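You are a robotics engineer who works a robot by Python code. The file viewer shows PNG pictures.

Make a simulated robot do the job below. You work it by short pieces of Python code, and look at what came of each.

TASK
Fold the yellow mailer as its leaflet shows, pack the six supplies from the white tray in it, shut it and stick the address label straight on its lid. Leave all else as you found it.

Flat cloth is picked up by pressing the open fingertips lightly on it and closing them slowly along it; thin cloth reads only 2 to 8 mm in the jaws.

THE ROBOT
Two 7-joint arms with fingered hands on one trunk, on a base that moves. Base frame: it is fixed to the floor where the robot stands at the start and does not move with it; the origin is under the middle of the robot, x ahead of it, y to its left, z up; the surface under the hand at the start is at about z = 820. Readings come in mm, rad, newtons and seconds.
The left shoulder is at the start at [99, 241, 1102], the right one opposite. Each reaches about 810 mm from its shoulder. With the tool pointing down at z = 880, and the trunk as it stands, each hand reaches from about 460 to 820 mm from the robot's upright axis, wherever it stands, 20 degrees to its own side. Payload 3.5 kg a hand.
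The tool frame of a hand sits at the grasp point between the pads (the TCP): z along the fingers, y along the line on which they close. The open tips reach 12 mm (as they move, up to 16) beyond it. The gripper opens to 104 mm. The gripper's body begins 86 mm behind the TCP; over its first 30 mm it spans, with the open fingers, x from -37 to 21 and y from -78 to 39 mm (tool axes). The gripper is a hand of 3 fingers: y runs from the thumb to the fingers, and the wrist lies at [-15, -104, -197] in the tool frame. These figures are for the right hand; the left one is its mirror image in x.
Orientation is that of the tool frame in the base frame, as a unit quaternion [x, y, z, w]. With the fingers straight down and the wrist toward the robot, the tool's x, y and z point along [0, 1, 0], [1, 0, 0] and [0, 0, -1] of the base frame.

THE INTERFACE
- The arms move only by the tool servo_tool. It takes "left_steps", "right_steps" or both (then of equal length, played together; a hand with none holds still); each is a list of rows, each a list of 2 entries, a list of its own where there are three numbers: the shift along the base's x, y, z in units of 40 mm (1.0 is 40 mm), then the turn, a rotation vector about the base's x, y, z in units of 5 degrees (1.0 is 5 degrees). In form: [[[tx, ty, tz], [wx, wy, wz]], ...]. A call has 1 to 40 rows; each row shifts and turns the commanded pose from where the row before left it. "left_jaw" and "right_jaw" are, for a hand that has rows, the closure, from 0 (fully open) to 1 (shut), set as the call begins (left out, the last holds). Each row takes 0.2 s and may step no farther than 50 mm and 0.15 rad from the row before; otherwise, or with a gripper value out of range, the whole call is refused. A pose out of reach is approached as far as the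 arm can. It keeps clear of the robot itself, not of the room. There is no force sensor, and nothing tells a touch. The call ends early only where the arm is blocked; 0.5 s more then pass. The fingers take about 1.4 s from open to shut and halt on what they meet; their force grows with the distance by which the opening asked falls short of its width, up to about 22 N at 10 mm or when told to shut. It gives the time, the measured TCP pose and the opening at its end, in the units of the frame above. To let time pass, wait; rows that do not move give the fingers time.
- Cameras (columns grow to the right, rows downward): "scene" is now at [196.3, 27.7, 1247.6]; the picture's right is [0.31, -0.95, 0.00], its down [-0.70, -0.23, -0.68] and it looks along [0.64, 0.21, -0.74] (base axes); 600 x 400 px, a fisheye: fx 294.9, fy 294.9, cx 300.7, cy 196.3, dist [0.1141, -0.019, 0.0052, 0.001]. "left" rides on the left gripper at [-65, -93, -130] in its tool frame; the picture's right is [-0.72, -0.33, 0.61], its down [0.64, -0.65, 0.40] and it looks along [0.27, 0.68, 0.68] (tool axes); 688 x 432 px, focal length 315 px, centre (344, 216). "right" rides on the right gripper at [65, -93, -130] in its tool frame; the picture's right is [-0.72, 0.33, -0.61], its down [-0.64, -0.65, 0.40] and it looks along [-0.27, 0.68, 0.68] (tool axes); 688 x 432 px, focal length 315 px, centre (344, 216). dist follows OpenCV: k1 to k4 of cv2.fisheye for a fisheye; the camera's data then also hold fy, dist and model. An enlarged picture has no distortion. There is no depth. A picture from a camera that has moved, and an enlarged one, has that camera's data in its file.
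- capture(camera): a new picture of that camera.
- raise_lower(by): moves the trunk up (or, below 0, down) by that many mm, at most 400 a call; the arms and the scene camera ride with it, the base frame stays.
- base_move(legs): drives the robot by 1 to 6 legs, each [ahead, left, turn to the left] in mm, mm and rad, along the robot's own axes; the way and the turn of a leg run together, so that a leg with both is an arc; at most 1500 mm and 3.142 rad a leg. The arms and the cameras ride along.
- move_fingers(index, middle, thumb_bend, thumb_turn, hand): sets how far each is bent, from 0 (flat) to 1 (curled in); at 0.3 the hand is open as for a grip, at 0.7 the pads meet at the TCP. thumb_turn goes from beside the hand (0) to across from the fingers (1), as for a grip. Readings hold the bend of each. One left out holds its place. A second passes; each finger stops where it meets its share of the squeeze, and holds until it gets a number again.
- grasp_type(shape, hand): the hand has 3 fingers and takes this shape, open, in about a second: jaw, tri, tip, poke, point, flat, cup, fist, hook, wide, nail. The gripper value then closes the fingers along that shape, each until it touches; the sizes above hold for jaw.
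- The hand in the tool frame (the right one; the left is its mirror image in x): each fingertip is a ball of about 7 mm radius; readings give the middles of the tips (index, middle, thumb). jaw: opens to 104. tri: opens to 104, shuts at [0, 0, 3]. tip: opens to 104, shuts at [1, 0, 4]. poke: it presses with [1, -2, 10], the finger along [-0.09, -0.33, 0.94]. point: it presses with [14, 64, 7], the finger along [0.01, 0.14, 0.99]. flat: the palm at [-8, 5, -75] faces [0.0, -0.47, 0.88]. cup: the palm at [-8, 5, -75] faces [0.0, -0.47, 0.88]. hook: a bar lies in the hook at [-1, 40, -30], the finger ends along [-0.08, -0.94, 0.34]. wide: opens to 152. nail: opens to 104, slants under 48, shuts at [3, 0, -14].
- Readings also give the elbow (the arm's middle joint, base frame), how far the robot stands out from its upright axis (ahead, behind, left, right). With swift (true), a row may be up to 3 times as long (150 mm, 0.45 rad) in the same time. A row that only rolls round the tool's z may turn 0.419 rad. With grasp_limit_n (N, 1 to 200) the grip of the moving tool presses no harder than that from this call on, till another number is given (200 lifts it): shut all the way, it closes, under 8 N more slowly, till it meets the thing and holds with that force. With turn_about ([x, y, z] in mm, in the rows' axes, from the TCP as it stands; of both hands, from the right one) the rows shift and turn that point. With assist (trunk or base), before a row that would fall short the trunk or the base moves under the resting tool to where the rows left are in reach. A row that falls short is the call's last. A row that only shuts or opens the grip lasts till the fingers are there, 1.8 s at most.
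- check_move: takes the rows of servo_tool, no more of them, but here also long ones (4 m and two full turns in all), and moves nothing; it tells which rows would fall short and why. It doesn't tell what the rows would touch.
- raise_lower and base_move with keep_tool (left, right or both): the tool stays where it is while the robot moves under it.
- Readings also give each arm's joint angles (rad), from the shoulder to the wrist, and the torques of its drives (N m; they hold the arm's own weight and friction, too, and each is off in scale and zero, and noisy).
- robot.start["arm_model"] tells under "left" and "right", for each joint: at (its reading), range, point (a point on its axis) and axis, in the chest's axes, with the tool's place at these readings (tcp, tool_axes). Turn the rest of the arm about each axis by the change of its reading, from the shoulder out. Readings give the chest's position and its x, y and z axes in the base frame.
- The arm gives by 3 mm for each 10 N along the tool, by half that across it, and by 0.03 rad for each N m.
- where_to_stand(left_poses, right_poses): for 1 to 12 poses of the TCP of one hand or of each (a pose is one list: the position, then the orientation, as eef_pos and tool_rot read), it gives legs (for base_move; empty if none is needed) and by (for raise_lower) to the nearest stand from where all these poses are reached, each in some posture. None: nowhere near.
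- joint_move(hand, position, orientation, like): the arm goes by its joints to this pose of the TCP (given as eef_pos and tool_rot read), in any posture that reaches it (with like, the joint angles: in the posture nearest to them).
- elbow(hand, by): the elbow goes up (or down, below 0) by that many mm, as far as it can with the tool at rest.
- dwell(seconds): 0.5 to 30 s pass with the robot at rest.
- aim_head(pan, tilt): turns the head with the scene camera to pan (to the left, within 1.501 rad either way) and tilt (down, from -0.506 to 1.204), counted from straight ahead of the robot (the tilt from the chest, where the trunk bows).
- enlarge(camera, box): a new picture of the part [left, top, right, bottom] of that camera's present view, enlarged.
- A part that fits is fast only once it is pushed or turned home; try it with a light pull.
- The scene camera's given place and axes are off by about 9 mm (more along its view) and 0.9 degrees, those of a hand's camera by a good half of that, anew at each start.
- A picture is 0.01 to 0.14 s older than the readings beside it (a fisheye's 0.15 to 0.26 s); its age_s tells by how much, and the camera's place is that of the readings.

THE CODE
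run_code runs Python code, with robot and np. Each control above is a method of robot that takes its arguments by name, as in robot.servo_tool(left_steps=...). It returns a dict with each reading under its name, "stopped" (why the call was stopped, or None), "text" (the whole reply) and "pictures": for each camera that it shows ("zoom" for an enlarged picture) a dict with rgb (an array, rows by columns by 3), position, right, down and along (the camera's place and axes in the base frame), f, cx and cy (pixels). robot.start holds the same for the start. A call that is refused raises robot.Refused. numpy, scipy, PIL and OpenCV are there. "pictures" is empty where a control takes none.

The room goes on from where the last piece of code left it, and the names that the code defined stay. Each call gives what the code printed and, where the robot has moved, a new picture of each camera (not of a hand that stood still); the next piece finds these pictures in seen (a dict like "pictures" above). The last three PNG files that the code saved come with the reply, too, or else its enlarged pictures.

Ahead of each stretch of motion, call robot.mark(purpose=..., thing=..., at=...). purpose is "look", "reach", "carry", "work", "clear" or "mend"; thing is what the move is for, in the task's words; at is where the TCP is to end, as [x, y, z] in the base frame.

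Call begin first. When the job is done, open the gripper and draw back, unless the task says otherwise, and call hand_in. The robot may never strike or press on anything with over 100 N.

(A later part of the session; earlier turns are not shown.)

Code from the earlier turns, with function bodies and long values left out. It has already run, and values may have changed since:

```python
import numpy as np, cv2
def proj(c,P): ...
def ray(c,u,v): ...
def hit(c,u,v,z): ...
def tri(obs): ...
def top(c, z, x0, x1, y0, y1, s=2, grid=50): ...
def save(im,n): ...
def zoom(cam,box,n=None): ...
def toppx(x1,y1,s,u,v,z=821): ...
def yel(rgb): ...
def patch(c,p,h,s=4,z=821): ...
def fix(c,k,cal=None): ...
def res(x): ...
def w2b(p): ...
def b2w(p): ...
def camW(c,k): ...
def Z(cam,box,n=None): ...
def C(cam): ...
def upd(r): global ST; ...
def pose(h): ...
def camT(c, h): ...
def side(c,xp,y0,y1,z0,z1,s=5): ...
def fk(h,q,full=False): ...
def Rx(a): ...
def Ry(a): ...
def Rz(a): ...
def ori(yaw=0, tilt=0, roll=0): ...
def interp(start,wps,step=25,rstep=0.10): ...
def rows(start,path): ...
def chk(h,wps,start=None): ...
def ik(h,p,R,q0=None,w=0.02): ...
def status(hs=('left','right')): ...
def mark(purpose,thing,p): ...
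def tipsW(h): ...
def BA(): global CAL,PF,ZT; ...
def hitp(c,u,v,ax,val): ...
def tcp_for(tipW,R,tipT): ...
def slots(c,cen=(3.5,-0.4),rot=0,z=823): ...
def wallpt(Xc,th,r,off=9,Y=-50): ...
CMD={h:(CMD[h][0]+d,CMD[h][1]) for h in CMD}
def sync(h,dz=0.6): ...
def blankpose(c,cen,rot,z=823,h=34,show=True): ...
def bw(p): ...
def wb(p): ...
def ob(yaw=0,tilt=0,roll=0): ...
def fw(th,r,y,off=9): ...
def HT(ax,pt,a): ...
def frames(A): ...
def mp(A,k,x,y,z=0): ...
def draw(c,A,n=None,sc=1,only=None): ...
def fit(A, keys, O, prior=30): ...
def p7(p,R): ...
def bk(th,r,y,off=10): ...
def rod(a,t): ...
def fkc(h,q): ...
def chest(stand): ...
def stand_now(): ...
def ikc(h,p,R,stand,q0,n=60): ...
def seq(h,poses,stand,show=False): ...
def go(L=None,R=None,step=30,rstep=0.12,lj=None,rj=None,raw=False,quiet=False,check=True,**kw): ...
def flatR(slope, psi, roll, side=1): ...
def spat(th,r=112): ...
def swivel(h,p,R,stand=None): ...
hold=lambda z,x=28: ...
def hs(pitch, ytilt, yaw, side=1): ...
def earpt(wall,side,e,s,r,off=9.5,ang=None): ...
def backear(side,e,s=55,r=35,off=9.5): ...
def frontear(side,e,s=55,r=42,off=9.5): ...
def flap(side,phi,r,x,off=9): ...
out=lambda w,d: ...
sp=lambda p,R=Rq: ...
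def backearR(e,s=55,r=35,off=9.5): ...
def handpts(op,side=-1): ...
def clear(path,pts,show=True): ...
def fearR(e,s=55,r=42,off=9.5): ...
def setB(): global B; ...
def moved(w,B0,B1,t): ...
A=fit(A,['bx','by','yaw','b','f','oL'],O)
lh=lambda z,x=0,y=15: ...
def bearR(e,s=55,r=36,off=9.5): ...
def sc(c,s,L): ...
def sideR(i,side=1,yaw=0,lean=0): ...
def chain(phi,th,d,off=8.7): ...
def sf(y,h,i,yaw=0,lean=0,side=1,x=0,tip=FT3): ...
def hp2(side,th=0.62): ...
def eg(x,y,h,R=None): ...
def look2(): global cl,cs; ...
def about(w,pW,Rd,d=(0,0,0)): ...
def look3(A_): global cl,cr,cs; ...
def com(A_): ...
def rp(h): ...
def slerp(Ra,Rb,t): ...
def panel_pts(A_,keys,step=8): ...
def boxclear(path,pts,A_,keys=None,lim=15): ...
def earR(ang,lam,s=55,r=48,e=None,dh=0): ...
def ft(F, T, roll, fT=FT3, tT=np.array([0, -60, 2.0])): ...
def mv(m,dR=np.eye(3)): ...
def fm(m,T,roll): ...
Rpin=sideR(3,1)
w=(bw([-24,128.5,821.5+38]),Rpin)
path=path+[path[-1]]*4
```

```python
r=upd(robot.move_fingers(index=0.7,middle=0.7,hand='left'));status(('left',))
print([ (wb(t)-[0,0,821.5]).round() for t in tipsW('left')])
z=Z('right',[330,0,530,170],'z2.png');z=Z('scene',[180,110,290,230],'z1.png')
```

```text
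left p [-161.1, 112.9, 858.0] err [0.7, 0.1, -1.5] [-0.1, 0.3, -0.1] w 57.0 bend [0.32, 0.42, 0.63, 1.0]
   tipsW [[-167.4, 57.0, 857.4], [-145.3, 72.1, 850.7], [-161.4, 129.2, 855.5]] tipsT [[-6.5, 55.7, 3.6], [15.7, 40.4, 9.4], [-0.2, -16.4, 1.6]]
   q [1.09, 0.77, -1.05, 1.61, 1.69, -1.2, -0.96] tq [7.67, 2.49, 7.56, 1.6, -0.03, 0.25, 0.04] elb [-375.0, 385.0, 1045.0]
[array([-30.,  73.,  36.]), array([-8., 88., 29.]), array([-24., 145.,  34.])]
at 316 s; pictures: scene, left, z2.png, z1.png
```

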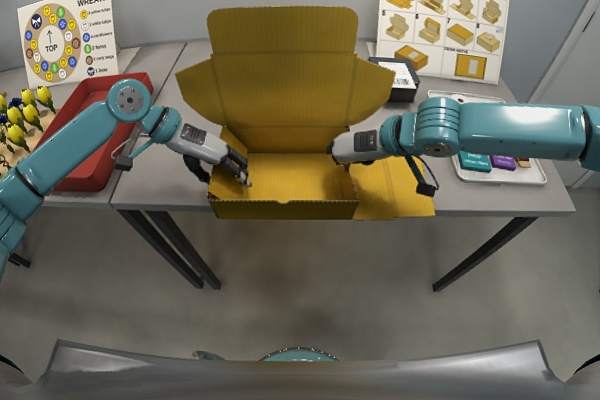

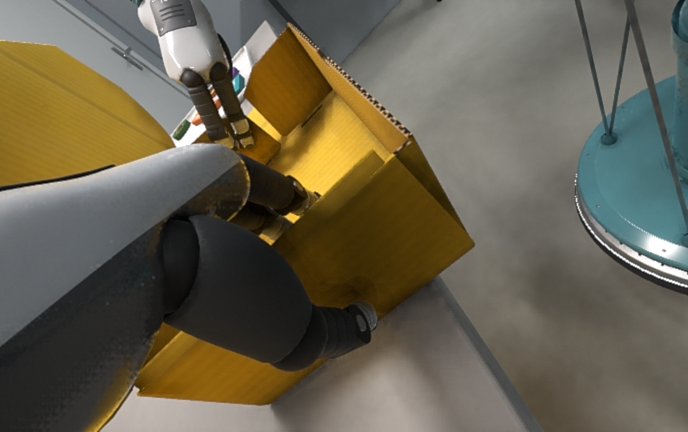

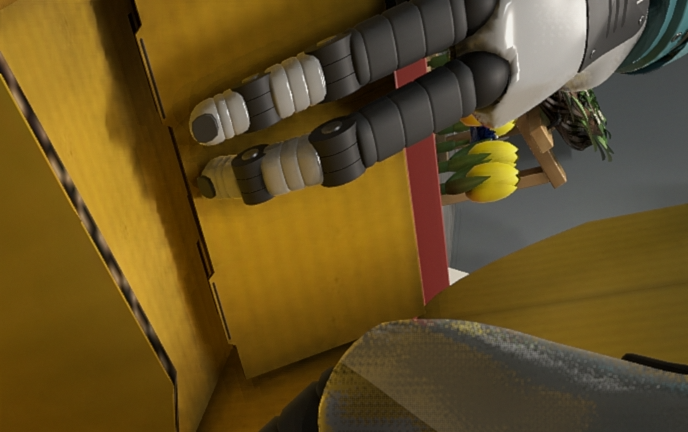

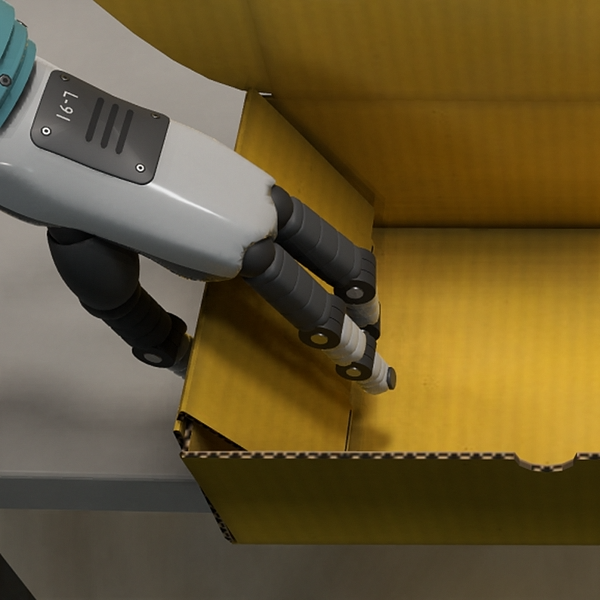

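```python
r=upd(robot.dwell(seconds=1.0));status(('left',))
print([ (wb(t)-[0,0,821.5]).round() for t in tipsW('left')])
z=Z('right',[330,0,530,170],'z2.png');z=Z('scene',[180,110,290,230],'z1.png')
```

```text
left p [-161.1, 112.6, 857.8] err [0.7, -0.2, -1.7] [-0.2, 0.1, -0.2] w 56.9 bend [0.32, 0.43, 0.63, 1.0]
   tipsW [[-167.6, 56.7, 857.3], [-145.9, 73.2, 851.3], [-161.0, 127.1, 855.9]] tipsT [[-6.5, 55.7, 3.6], [15.2, 39.0, 8.6], [0.2, -14.6, 1.1]]
   q [1.09, 0.77, -1.05, 1.61, 1.69, -1.2, -0.96] tq [7.83, 2.85, 7.47, 1.63, -0.06, 0.18, 0.05] elb [-375.0, 385.0, 1045.0]
[array([-30.,  73.,  36.]), array([-8., 89., 30.]), array([-23., 143.,  34.])]
at 317 s; pictures: scene, z2.png, z1.png
```

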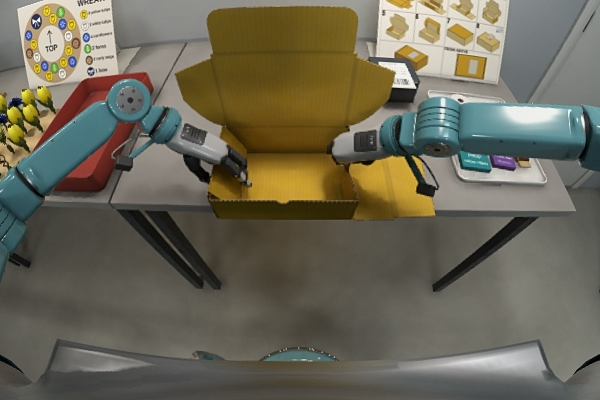

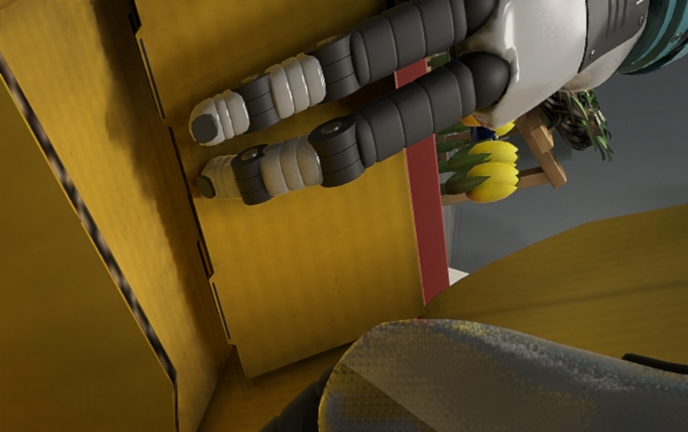

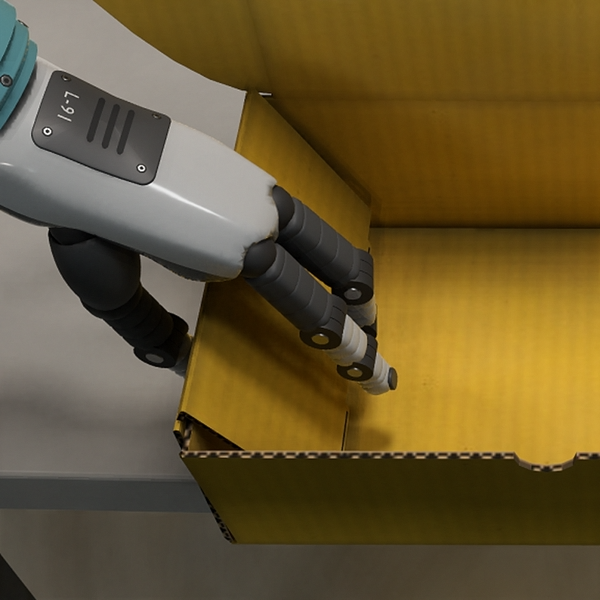

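```python
go(L=[CMD['left']]*5,raw=True,lj=1.0,grasp_limit_n=200)
print([ (wb(t)-[0,0,821.5]).round() for t in tipsW('left')])
z=Z('right',[330,0,530,170],'z2.png');z=Z('scene',[180,110,290,230],'z1.png')
```

```text
left p [-160.9, 111.9, 858.5] err [0.9, -0.8, -1.0] [-0.0, 0.1, 0.1] w 38.0 bend [0.48, 0.51, 0.62, 1.0]
   tipsW [[-166.8, 76.5, 856.6], [-149.7, 80.3, 856.7], [-160.6, 131.1, 854.8]] tipsT [[-6.2, 35.2, 3.8], [11.0, 31.5, 3.5], [0.4, -19.4, 2.7]]
   q [1.09, 0.77, -1.05, 1.61, 1.69, -1.19, -0.96] tq [7.78, 2.69, 7.33, 2.51, 0.26, 0.07, 0.08] elb [-375.0, 385.0, 1045.0]
[array([-29.,  92.,  35.]), array([-12.,  96.,  35.]), array([-23., 147.,  33.])]
at 319 s; pictures: scene, left, z2.png, z1.png
```

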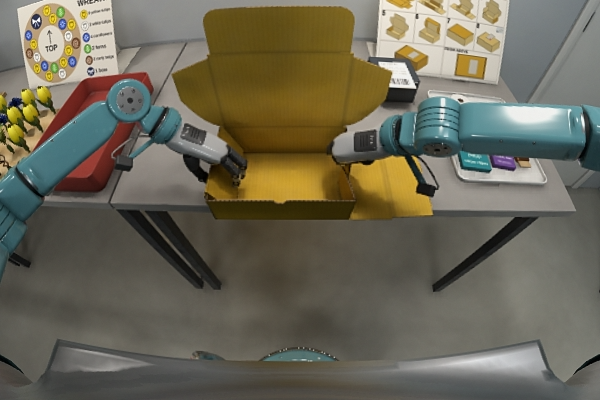

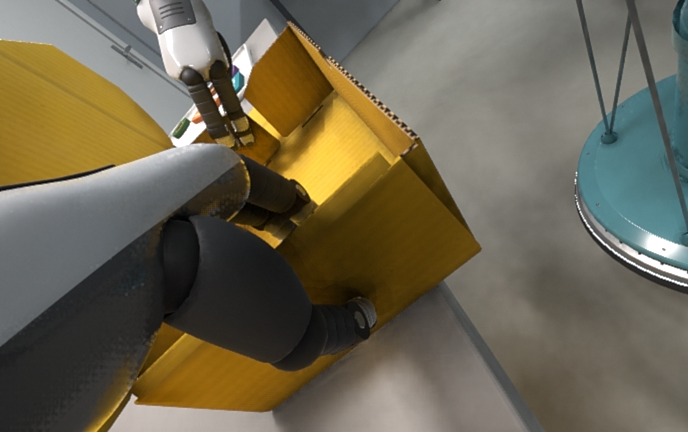

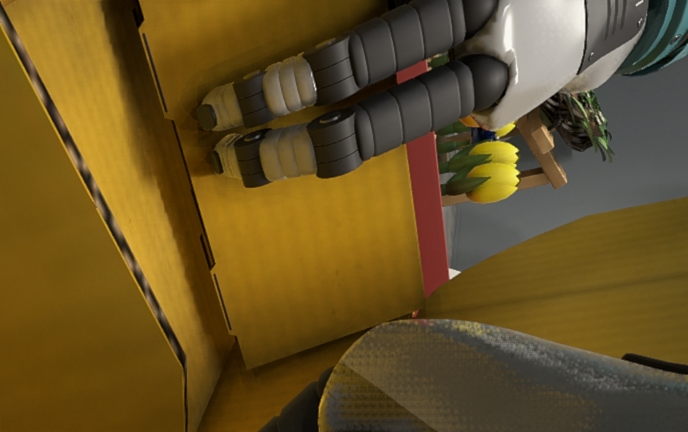

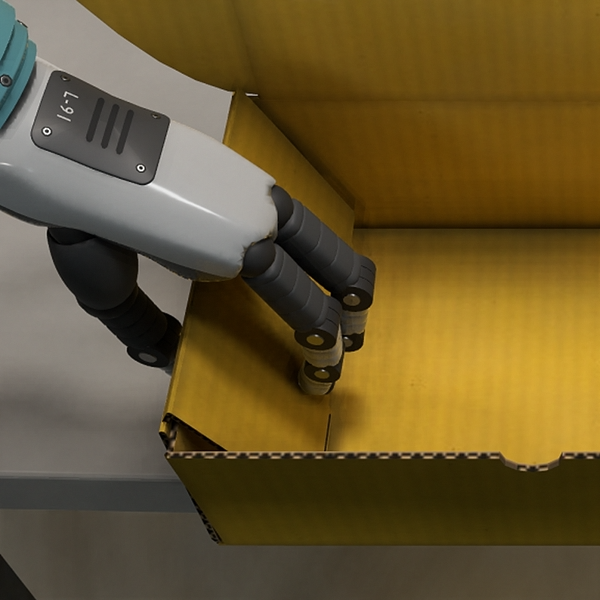

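```python
r=upd(robot.dwell(seconds=0.5));status()
print([ (wb(t)-[0,0,821.5]).round() for t in tipsW('left')])
z=Z('right',[330,0,530,170],'z2.png');z=Z('scene',[180,110,290,230],'z1.png');z=Z('left',[330,90,500,270],'z3.png')
```

```text
left p [-159.2, 114.0, 858.3] err [2.6, 1.3, -1.2] [0.3, 0.2, 0.2] w 28.2 bend [0.57, 0.57, 0.64, 1.0]
   tipsW [[-165.3, 89.9, 856.4], [-148.1, 89.0, 856.1], [-159.3, 123.4, 856.4]] tipsT [[-6.3, 23.9, 3.1], [10.9, 25.0, 3.3], [0.0, -9.5, 1.5]]
   q [1.09, 0.77, -1.05, 1.61, 1.69, -1.2, -0.96] tq [8.16, 0.59, 8.01, 3.87, 0.79, 0.87, 0.15] elb [-375.0, 385.0, 1047.0]
right p [-107.9, -139.2, 865.9] err [1.0, 0.8, 6.7] [-0.2, -0.5, 0.1] w 0.0 bend [0.7, 0.71, 0.7, 1.0]
   tipsW [[-111.2, -136.3, 859.5], [-95.9, -134.5, 868.5], [-106.8, -147.9, 863.1]] tipsT [[6.1, 2.8, 3.9], [-11.6, 5.1, 3.6], [0.2, -8.6, 3.1]]
   q [1.69, 0.73, -1.97, 1.87, 1.01, -0.42, -0.22] tq [5.86, -0.01, 0.23, 0.01, 0.49, -0.87, 0.18] elb [-316.0, -467.0, 1158.0]
[array([-28., 106.,  35.]), array([-10., 105.,  35.]), array([-21., 139.,  35.])]
at 319 s; pictures: scene, left, z2.png, z1.png, z3.png
```

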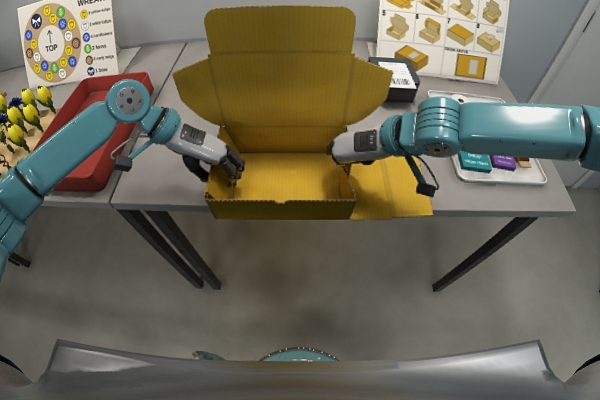

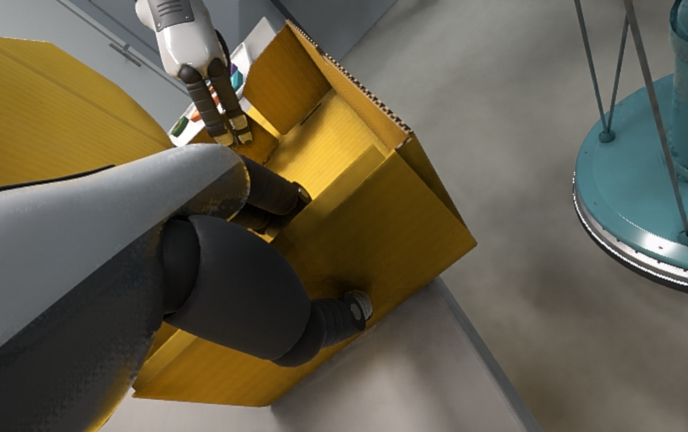

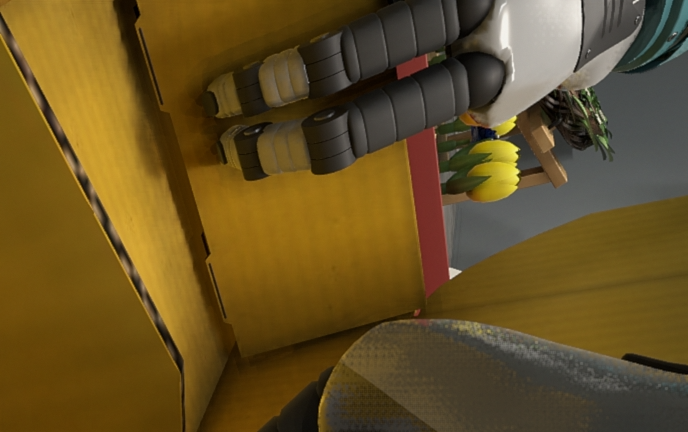

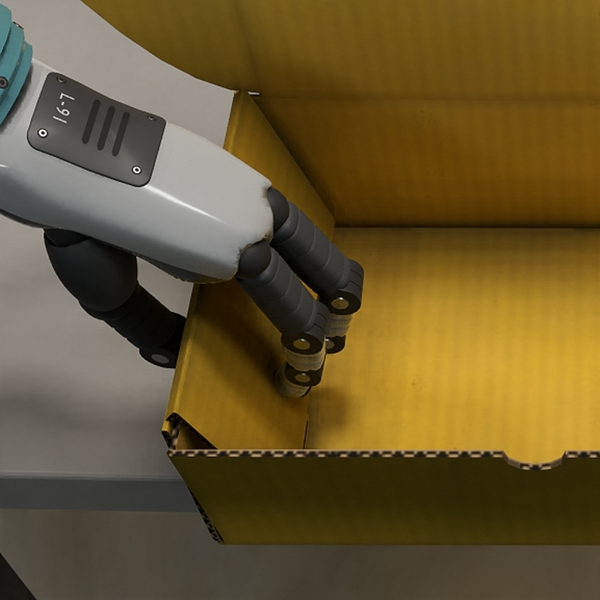

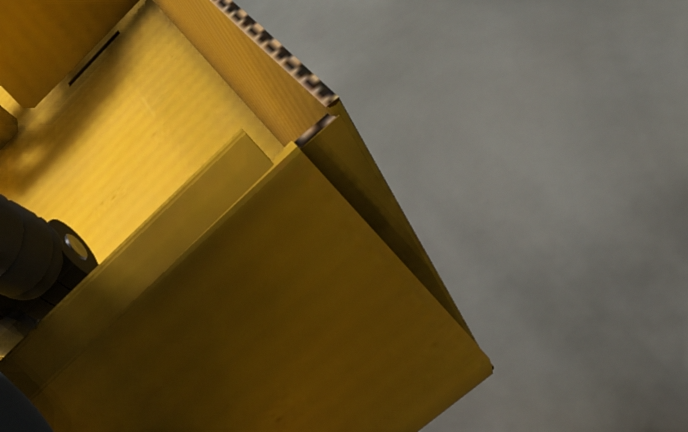

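```python
r=upd(robot.dwell(seconds=1.0));status()
print([ (wb(t)-[0,0,821.5]).round() for t in tipsW('left')])
z=Z('right',[330,0,530,170],'z2.png');z=Z('scene',[180,110,290,230],'z1.png');z=Z('left',[330,90,500,270],'z3.png')
```

```text
left p [-159.2, 114.0, 858.2] err [2.6, 1.3, -1.3] [0.3, 0.2, 0.2] w 28.0 bend [0.57, 0.57, 0.64, 1.0]
   tipsW [[-165.3, 89.9, 856.3], [-148.1, 89.0, 856.0], [-159.3, 123.4, 856.3]] tipsT [[-6.3, 23.9, 3.1], [10.9, 25.0, 3.3], [0.0, -9.5, 1.5]]
   q [1.09, 0.77, -1.05, 1.61, 1.69, -1.2, -0.96] tq [8.09, 0.17, 8.07, 3.67, 0.77, 0.89, 0.09] elb [-375.0, 385.0, 1047.0]
right p [-107.8, -139.3, 865.9] err [1.2, 0.7, 6.7] [-0.2, -0.5, 0.1] w 0.0 bend [0.7, 0.71, 0.7, 1.0]
   tipsW [[-111.1, -136.4, 859.5], [-95.8, -134.5, 868.5], [-106.7, -147.9, 863.1]] tipsT [[6.1, 2.8, 3.9], [-11.6, 5.1, 3.6], [0.2, -8.6, 3.1]]
   q [1.69, 0.73, -1.97, 1.86, 1.02, -0.42, -0.22] tq [5.59, 0.13, 0.17, 0.26, 0.52, -0.88, 0.22] elb [-316.0, -467.0, 1158.0]
[array([-28., 106.,  35.]), array([-10., 105.,  35.]), array([-21., 139.,  35.])]
at 320 s; pictures: scene, z2.png, z1.png, z3.png
```

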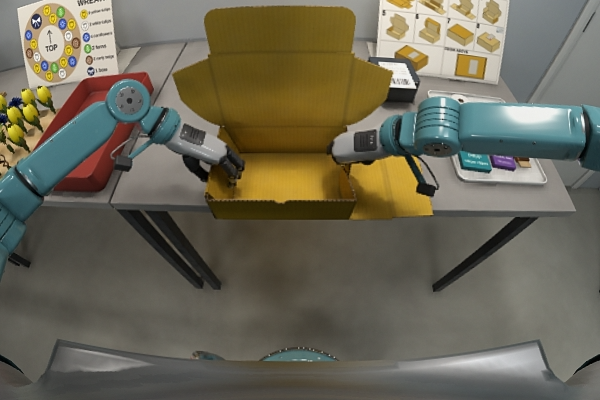

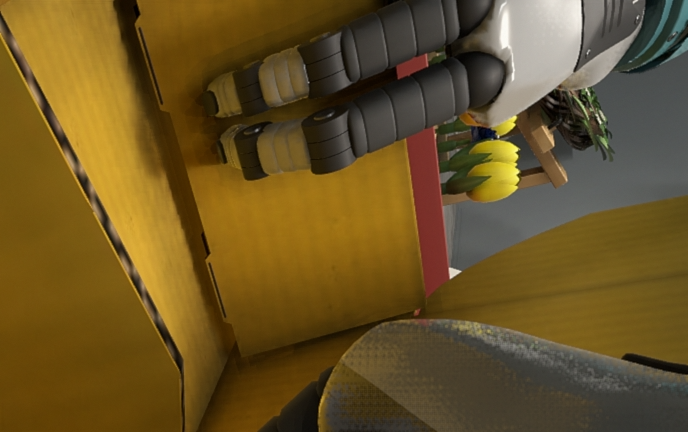

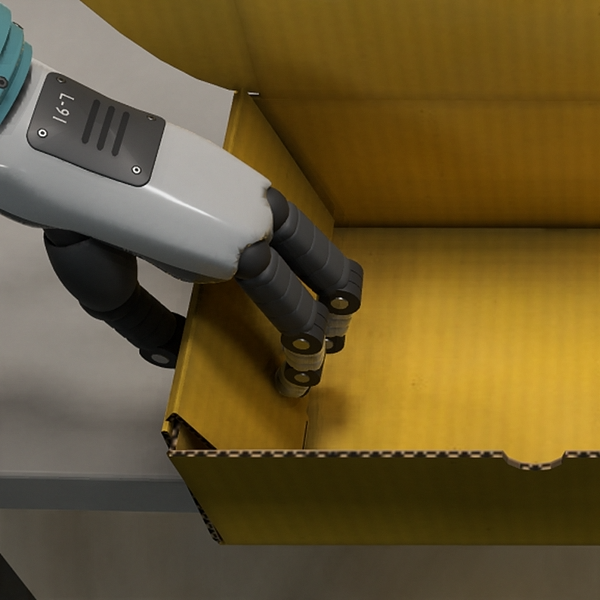

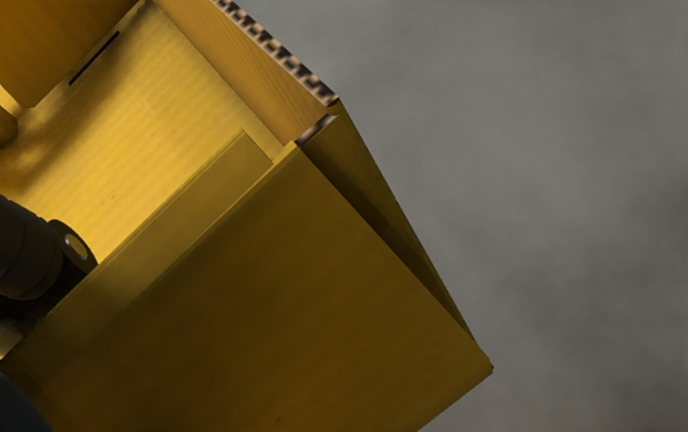

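```python
zs=Z('scene',[200,180,240,220],'z1.png');zr=Z('right',[370,70,450,150],'z2.png');zl=Z('left',[365,115,445,175],'z3.png')
```

```text
at 320 s; pictures: z1.png, z2.png, z3.png
```

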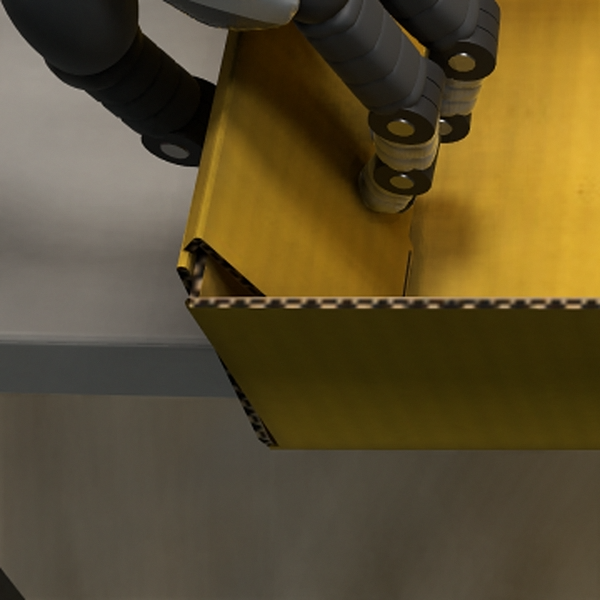

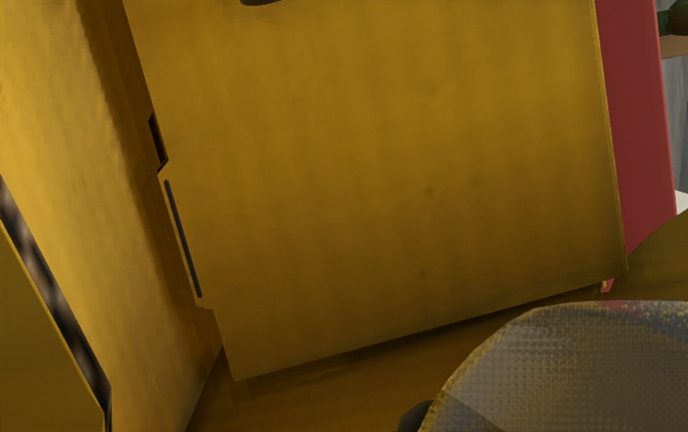

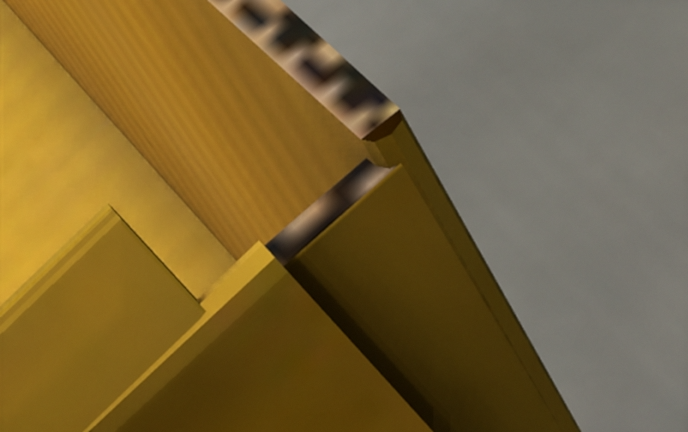

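```python
cs=Z('scene',[110,60,430,290]);cr=C('right');cl=C('left')
A.update(f=83,oL=90,sL=50,iL=114,by=-11.5)
draw(cs,A,'d0.png',sc=1.6);draw(cr,A,'d1.png',sc=1.5);draw(cl,A,'d2.png',sc=1.5);setB()
FW=np.array([-2.5,78,-9.]);TWd=np.array([0,-79,-10.])
def rg(F,T,roll): return ft(F,T,roll,fT=FW)
for roll in (0,-10,-20):
    G=rg((48,-120,91),(-106,-104,66),roll)
    p,R=CMD['right']
    Wg=[(p+[0,0,32],R),(bw([10,-125,821.5+104]),slerp(R,G[1],0.35)),(G[0]+[6,0,34],slerp(R,G[1],0.75)),(G[0]+[0,0,24],G[1]),G]
    print(roll,G[1][:,2].round(2),np.round(seq('right',Wg,stand_now()),2),chk('right',Wg)['text'][:130].replace('\n',' '))
```

```text
0 [ 0.16 -0.02 -0.99] [0.63 0.4  0.3  0.36 0.38] every row is in reach right fingertips at the last pose, as now bent (base frame): [[384.0, 272.0, 887.0], [378.0, 256.0, 888.0], 
-10 [ 0.17  0.16 -0.97] [0.63 0.42 0.28 0.29 0.32] every row is in reach right fingertips at the last pose, as now bent (base frame): [[385.0, 274.0, 889.0], [379.0, 258.0, 887.0], 
-20 [ 0.18  0.33 -0.93] [0.63 0.44 0.27 0.25 0.28] every row is in reach right fingertips at the last pose, as now bent (base frame): [[385.0, 276.0, 891.0], [381.0, 260.0, 886.0],
at 320 s; pictures: scene, d0.png, d1.png, d2.png
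```

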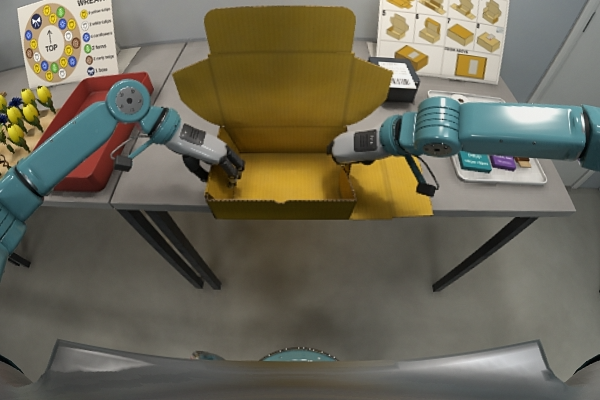

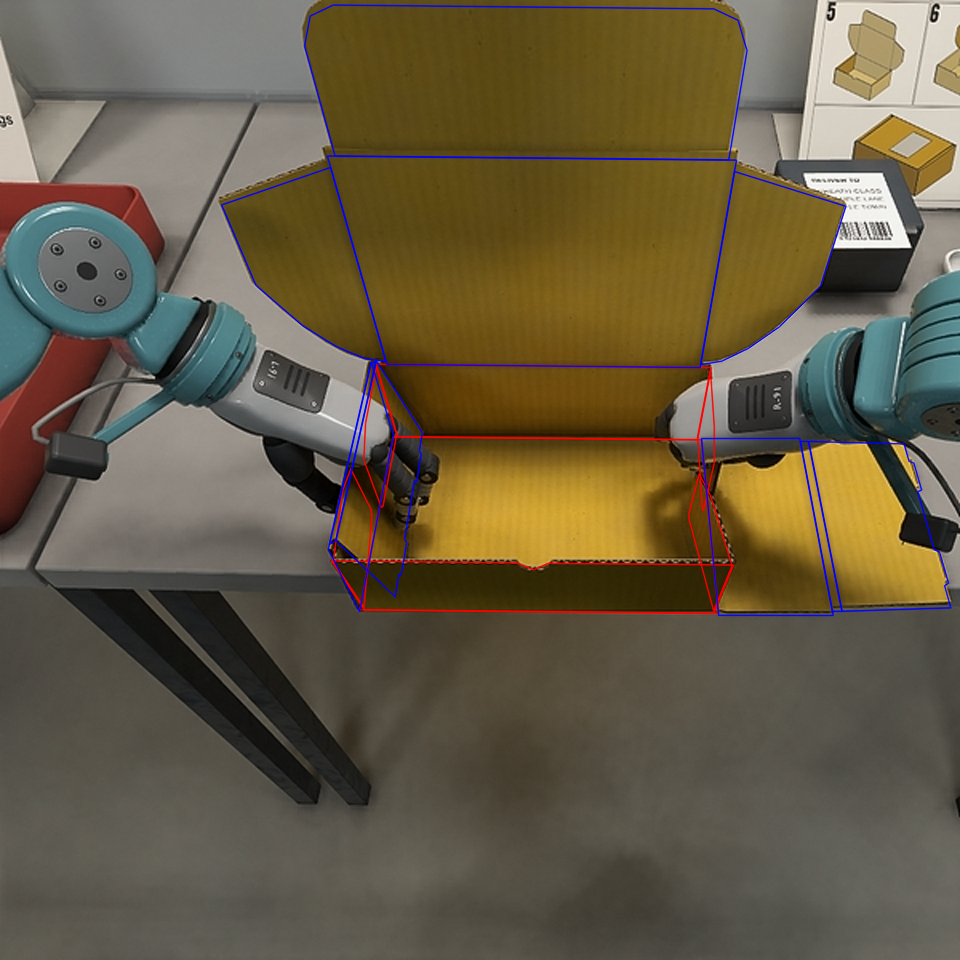

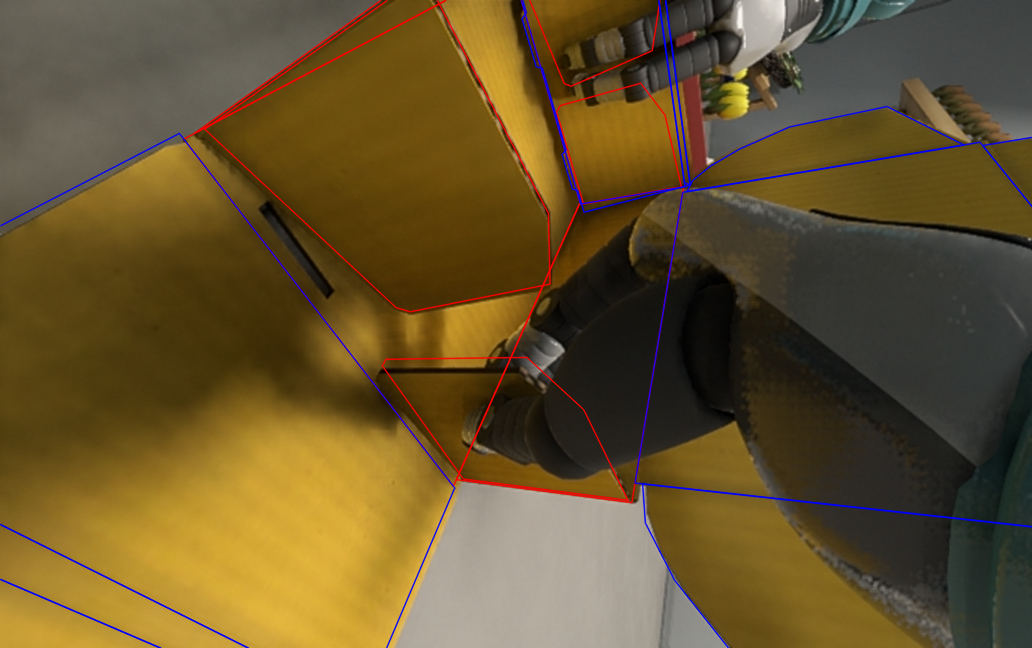

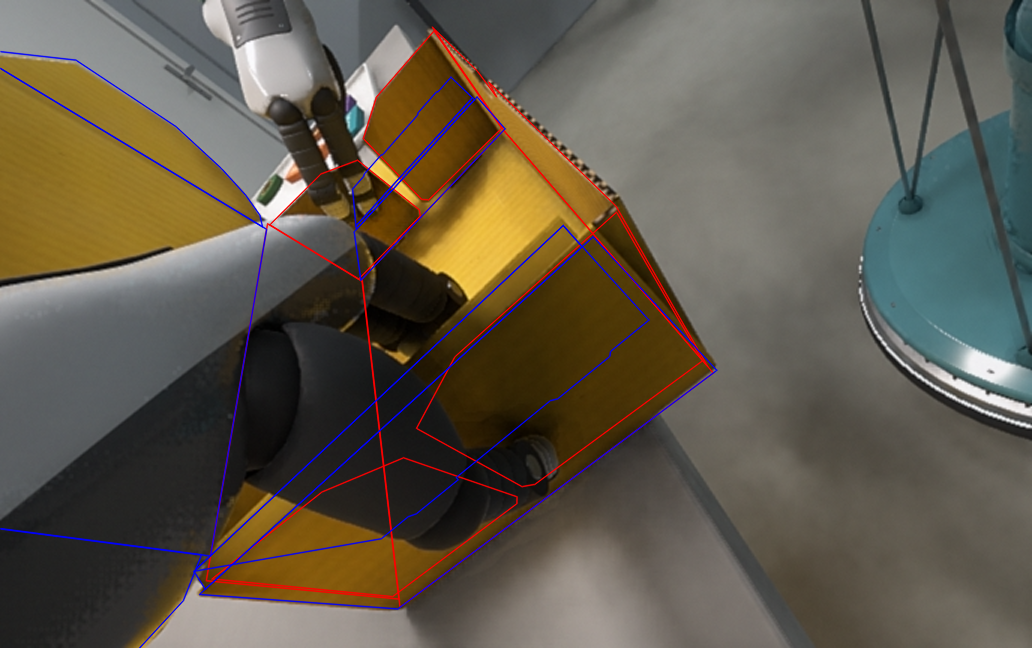

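```python
G=rg((48,-120,91),(-106,-104,66),0);p,R=CMD['right']
Wg=[(p+[0,0,8],R,4),(p+[-4,0,36],R,15),(bw([8,-125,821.5+102]),slerp(R,G[1],0.35),25),(G[0]+[8,0,36],slerp(R,G[1],0.75),25),(G[0]+[0,0,20],G[1],20)]
Pw=handpts(142,-1)
for k in ('idx','mid','th'): Pw[k][0][2]=-9
Pw['pip']=(np.array([7,60,-40.]),9);Pw['pipm']=(np.array([-11,60,-40.]),9);Pw['ip']=(np.array([0,-66,-28.]),9)
path=interp(CMD['right'],Wg,25,0.13);boxclear(path[3:],Pw,dict(A,b=85,beR=100),lim=20)
mark('reach','mailer front and back walls',G[0])
go(R=path,raw=True,rj=0.07);status(('left',))
cs=Z('scene',[110,60,430,290]);cr=C('right');A3=dict(A,b=85,beR=100)
draw(cs,A3,'d0.png',sc=1.6);draw(cr,A3,'d1.png',sc=1.5);zl=Z('left',[330,90,500,270],'z3.png')
```

```text
16 {'f': (1, 'th', 14), 'feR': (5, 'th', 12)}
right p [-162.3, -122.7, 909.9] err [1.0, -1.4, -1.3] [-0.2, -0.2, -0.0] w 141.5 bend [0.19, 0.19, 0.0, 1.0]
   tipsW [[-87.8, -124.0, 932.6], [-88.3, -140.5, 931.5], [-241.4, -114.7, 906.9]] tipsT [[6.0, 77.0, -10.3], [-10.5, 77.9, -9.0], [0.2, -78.9, -10.0]]
   q [1.31, 0.49, -1.46, 2.17, 0.4, -1.78, 1.6] tq [11.48, -0.13, 5.53, 1.96, -0.73, -0.05, 0.06] elb [-305.0, -404.0, 1064.0]
left p [-160.0, 113.4, 858.7] err [1.9, 0.7, -0.8] [0.2, 0.2, 0.1] w 24.2 bend [0.58, 0.57, 0.65, 1.0]
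   tipsW [[-165.0, 89.4, 857.2], [-148.6, 89.4, 855.8], [-160.5, 121.5, 856.8]] tipsT [[-5.2, 23.9, 2.7], [11.2, 23.9, 4.0], [-0.5, -8.2, 1.5]]
   q [1.09, 0.77, -1.05, 1.61, 1.69, -1.2, -0.96] tq [8.06, 1.75, 8.0, 2.85, 0.48, 0.43, 0.11] elb [-376.0, 387.0, 1045.0]
at 325 s; pictures: scene, right, left, d0.png, d1.png, z3.png
```

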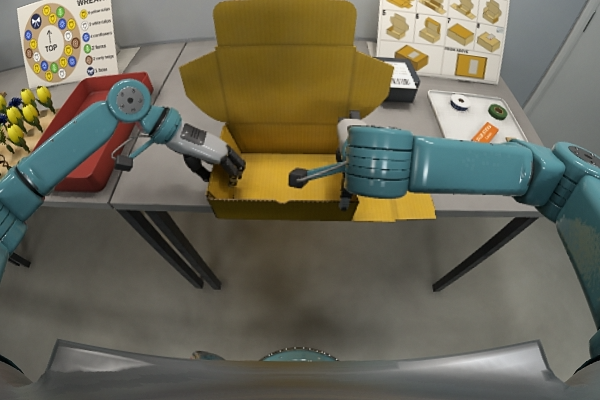

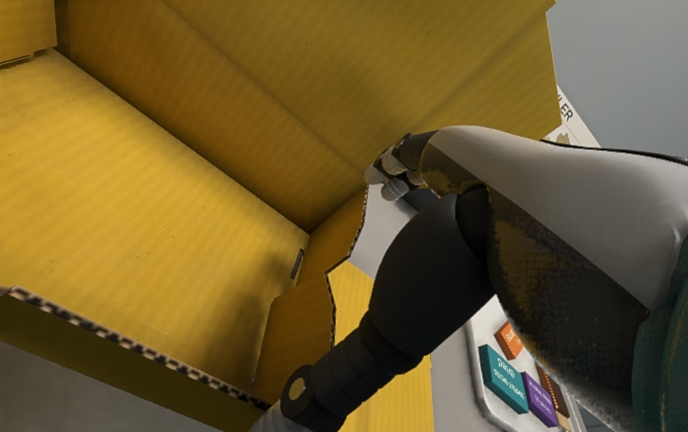

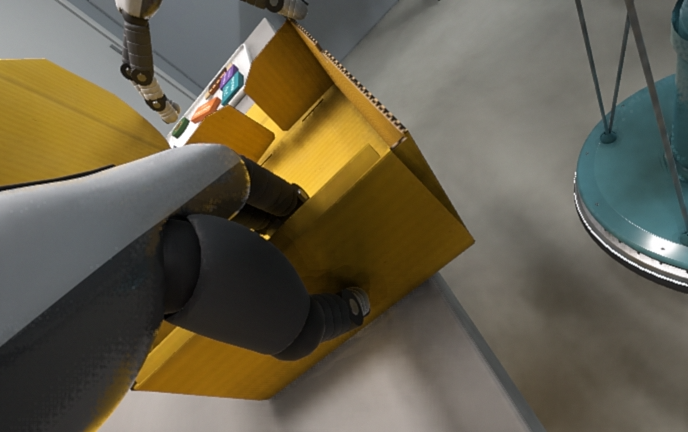

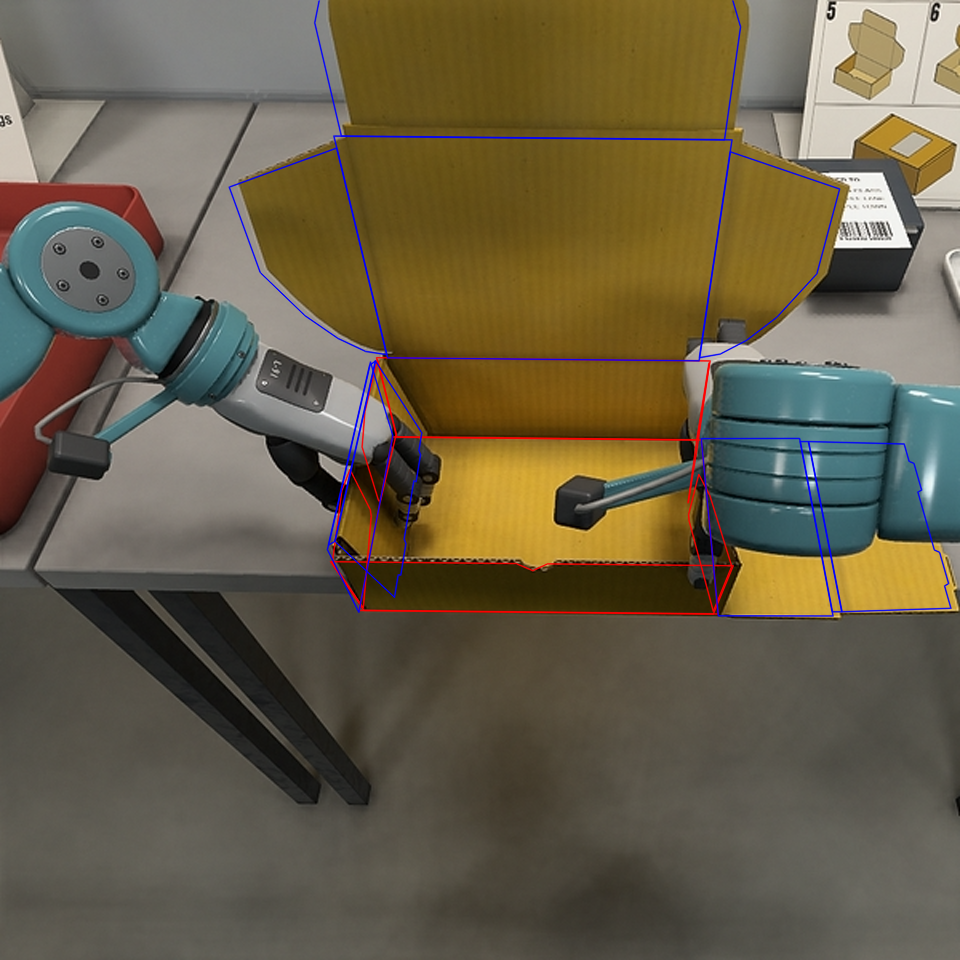

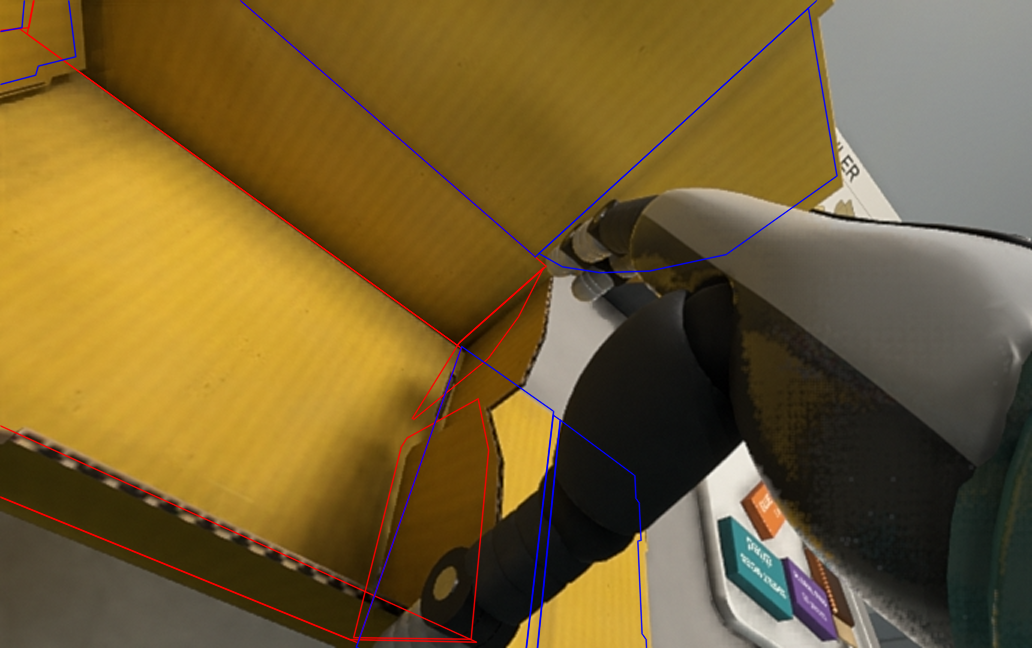

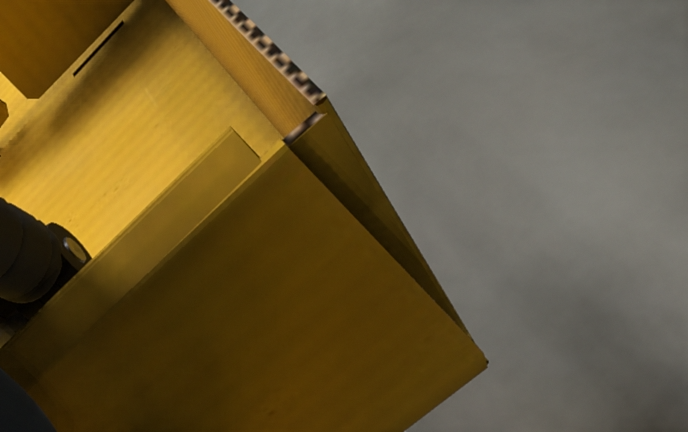

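```python
zr=Z('right',[260,150,440,400],'z2.png');cl=C('left');save(cv2.resize(cl['rgb'],None,fx=1.5,fy=1.5,interpolation=cv2.INTER_CUBIC),'z3.png');zr2=Z('right',[0,0,130,100],'z1.png')
```

```text
at 325 s; pictures: z2.png, z3.png, z1.png
```

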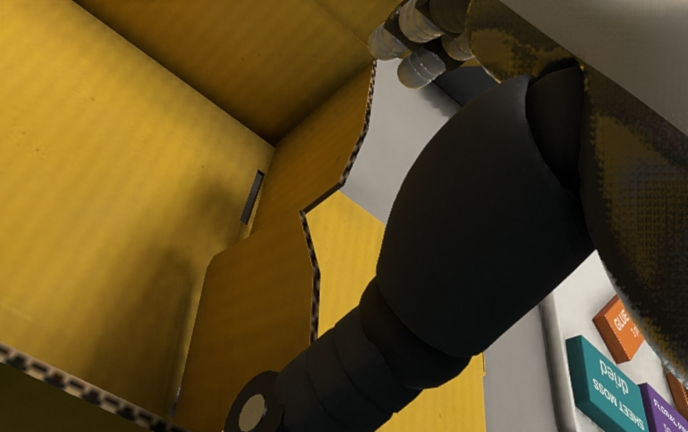

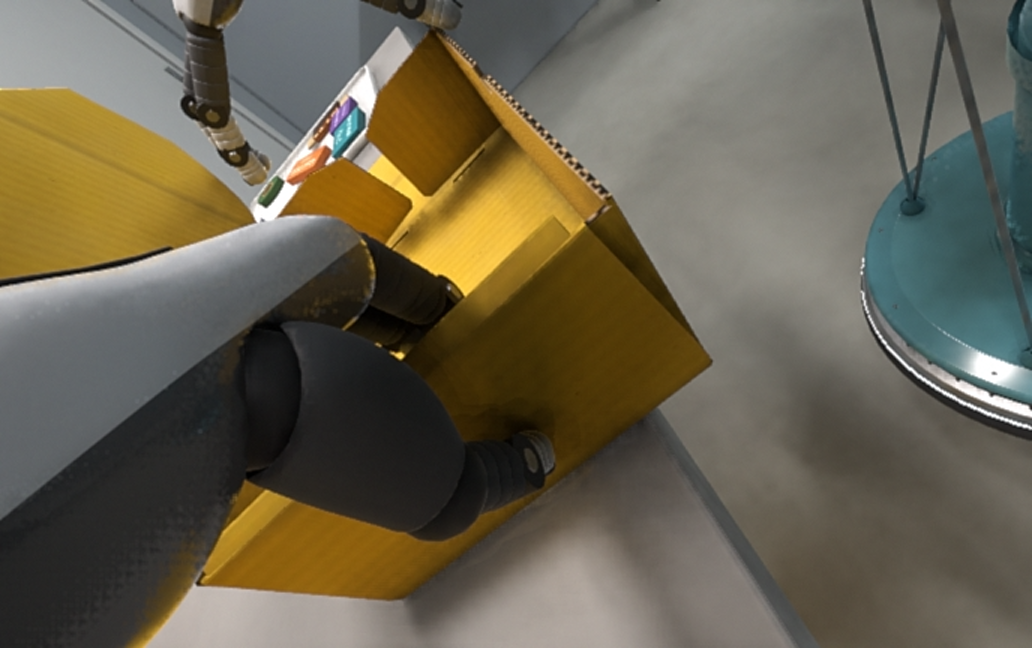

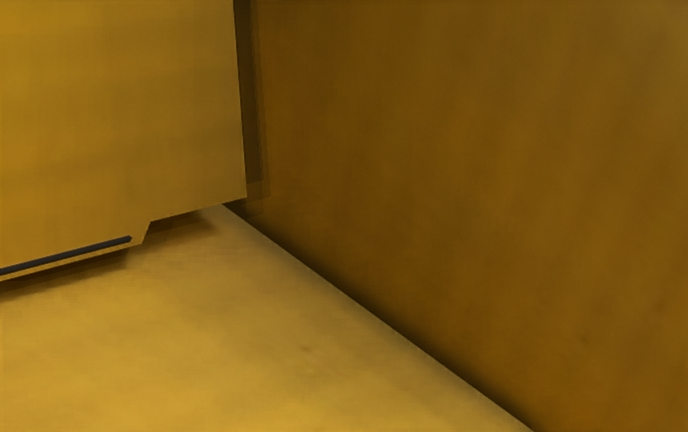

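```python
O=sc(zr,1,[(373,62,'beR',165.5,-128),(343,183,'beR',162,-183),(274,147,'base',84,-128),(253,197,'base',44.5,-125),(302,211,'feR',-150,-207.5),(317,275,'feR',-162,-183),(212,257,'feR',-92,-207.5)])+\
  sc(cl,1.5,[(367,138,'feR',-150,-207.5),(378,94,'feR',-162,-183),(435,30,'f',-167.5,-128),(609,201,'f',-167.5,128),(712,361,'base',-84,131.5),(406,599,'base',84,131.5),(340,158,'beR',150,-207.5),(411,203,'beR',92,-207.5),(426,195,'feR',-92,-207.5),(468,165,'base',-44.5,-125)])+\
  sc(cs,1.6,[(335,556,'f',-167.5,128),(742,563,'f',-167.5,-128),(366,609,'base',-84,131.5),(343,124,'lid',331,119.5),(741,129,'lid',331,-119.5),(839,619,'oR',-85.5,-215)])
A2=fit(A3,['b','lid','f','feR','beR','bx','by','yaw','roll','bz'],O)
print(mp(A2,'beR',163,-173).round(1),mp(A2,'f',-167.5,-110).round(1),tipsW('right').round(1))
draw(zr,A2,'z2.png')
```

```text
{'b': np.float64(91.5), 'lid': np.float64(-16.5), 'f': np.float64(84.5), 'feR': np.float64(100.1), 'beR': np.float64(92.5), 'bx': np.float64(-139.2), 'by': np.float64(-16.7), 'yaw': np.float64(-0.1), 'roll': np.float64(-0.1), 'bz': np.float64(823.1)} res [1.1, 6.8, 4.9, -33.4, 0.2, -0.5, -1.9, -0.8, -0.3, 0.2, -1.3, -5.5, 5.1, 0.6, -0.5, -0.7, 0.1, 1.0, -1.7, -3.8, -0.2, -0.7, 0.7, 1.9, -3.3, -1.6, 15.5, -1.3, 8.3, 2.7, -0.5, 0.7, 2.2, 1.2, 1.4, 1.9, -0.7, 1.5, -0.8, 1.2, 4.7, 1.0, -1.7, 0.9, 1.2, 0.3]
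[-103.  -142.2  901. ] [-231.4 -126.5  906.3] [[ -87.8 -124.   932.6]
 [ -88.3 -140.5  931.5]
 [-241.4 -114.7  906.9]]
at 325 s; pictures: z2.png
```

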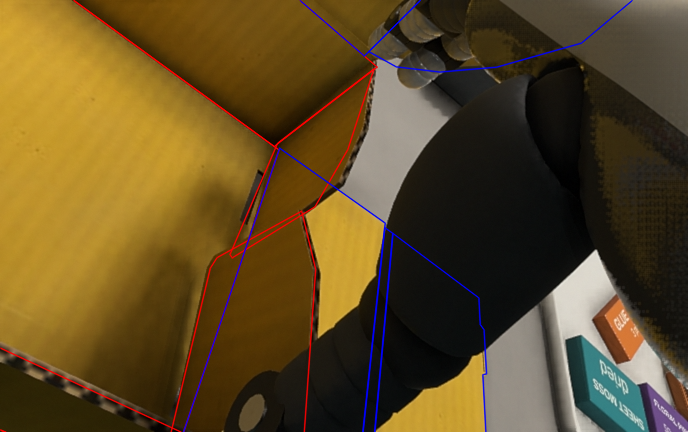

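```python
O[1]=(zr,343,183,'beR',150,-207.5);O.append((zr,367,128,'beR',162,-183))
A2=fit(A3,['b','lid','f','feR','beR','bx','by','yaw','roll','bz'],O)
print(mp(A2,'beR',163,-173).round(1),mp(A2,'f',-167.5,-110).round(1),tipsW('right').round(1))
draw(zr,A2,'z2.png')
```

```text
{'b': np.float64(83.8), 'lid': np.float64(-3.7), 'f': np.float64(84.3), 'feR': np.float64(100.3), 'beR': np.float64(90.0), 'bx': np.float64(-138.7), 'by': np.float64(-17.3), 'yaw': np.float64(-0.0), 'roll': np.float64(-0.0), 'bz': np.float64(822.3)} res [2.4, -4.6, -0.0, -0.1, 0.2, -0.1, -1.8, -0.6, -0.3, 0.8, -1.3, -4.7, 5.3, 0.4, -0.3, -0.3, 0.5, 1.5, -1.4, -2.9, -0.1, -0.7, -0.1, 1.8, -3.0, -1.9, 1.8, -1.9, 0.3, -2.6, -0.5, 1.2, 2.2, 1.9, 2.2, 2.3, -0.1, 1.8, -0.1, 1.2, 4.2, 0.4, -0.5, 0.4, 1.4, 0.2, -0.3, -0.1]
[ -91.5 -144.8  905.8] [-231.1 -127.2  905.4] [[ -87.8 -124.   932.6]
 [ -88.3 -140.5  931.5]
 [-241.4 -114.7  906.9]]
at 325 s; pictures: z2.png
```

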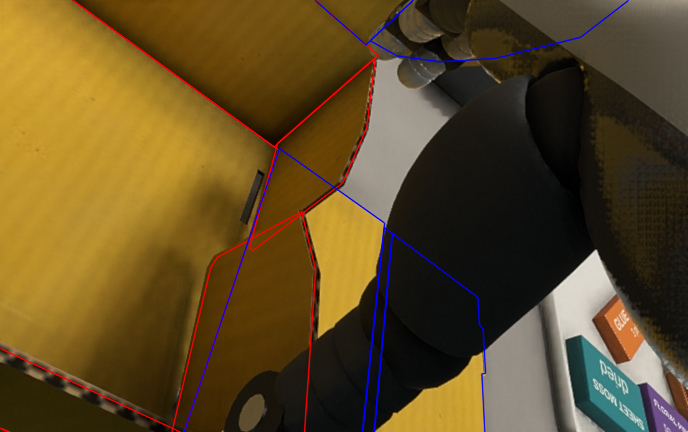

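```python
A.update(A2);A.update(bz=821.5,roll=0);setB()
p,R=CMD['right'];pm=pose('right')[0]
g1=(p+[-4,-4.3,-8],R);g2=(p+[-4,-4.3,-20.5],R)
go(R=[g1,g2],step=6)
zr=Z('right',[260,150,440,400],'z2.png');zl=Z('left',[130,0,360,145],'z3.png')
```

```text
right p [-168.1, -127.1, 892.8] err [-0.7, -1.4, 2.1] [-0.3, 0.3, 0.2] w 142.1 bend [0.19, 0.19, 0.0, 1.0]
   tipsW [[-93.3, -128.0, 914.8], [-93.8, -144.5, 913.8], [-248.6, -120.4, 891.4]] tipsT [[6.0, 77.0, -10.3], [-10.5, 77.9, -9.0], [-0.9, -80.0, -11.1]]
   q [1.27, 0.51, -1.49, 2.17, 0.36, -1.76, 1.61] tq [9.47, 1.52, 4.28, 0.56, -0.52, 0.12, 0.03] elb [-308.0, -409.0, 1056.0]
at 326 s; pictures: scene, right, z2.png, z3.png
```

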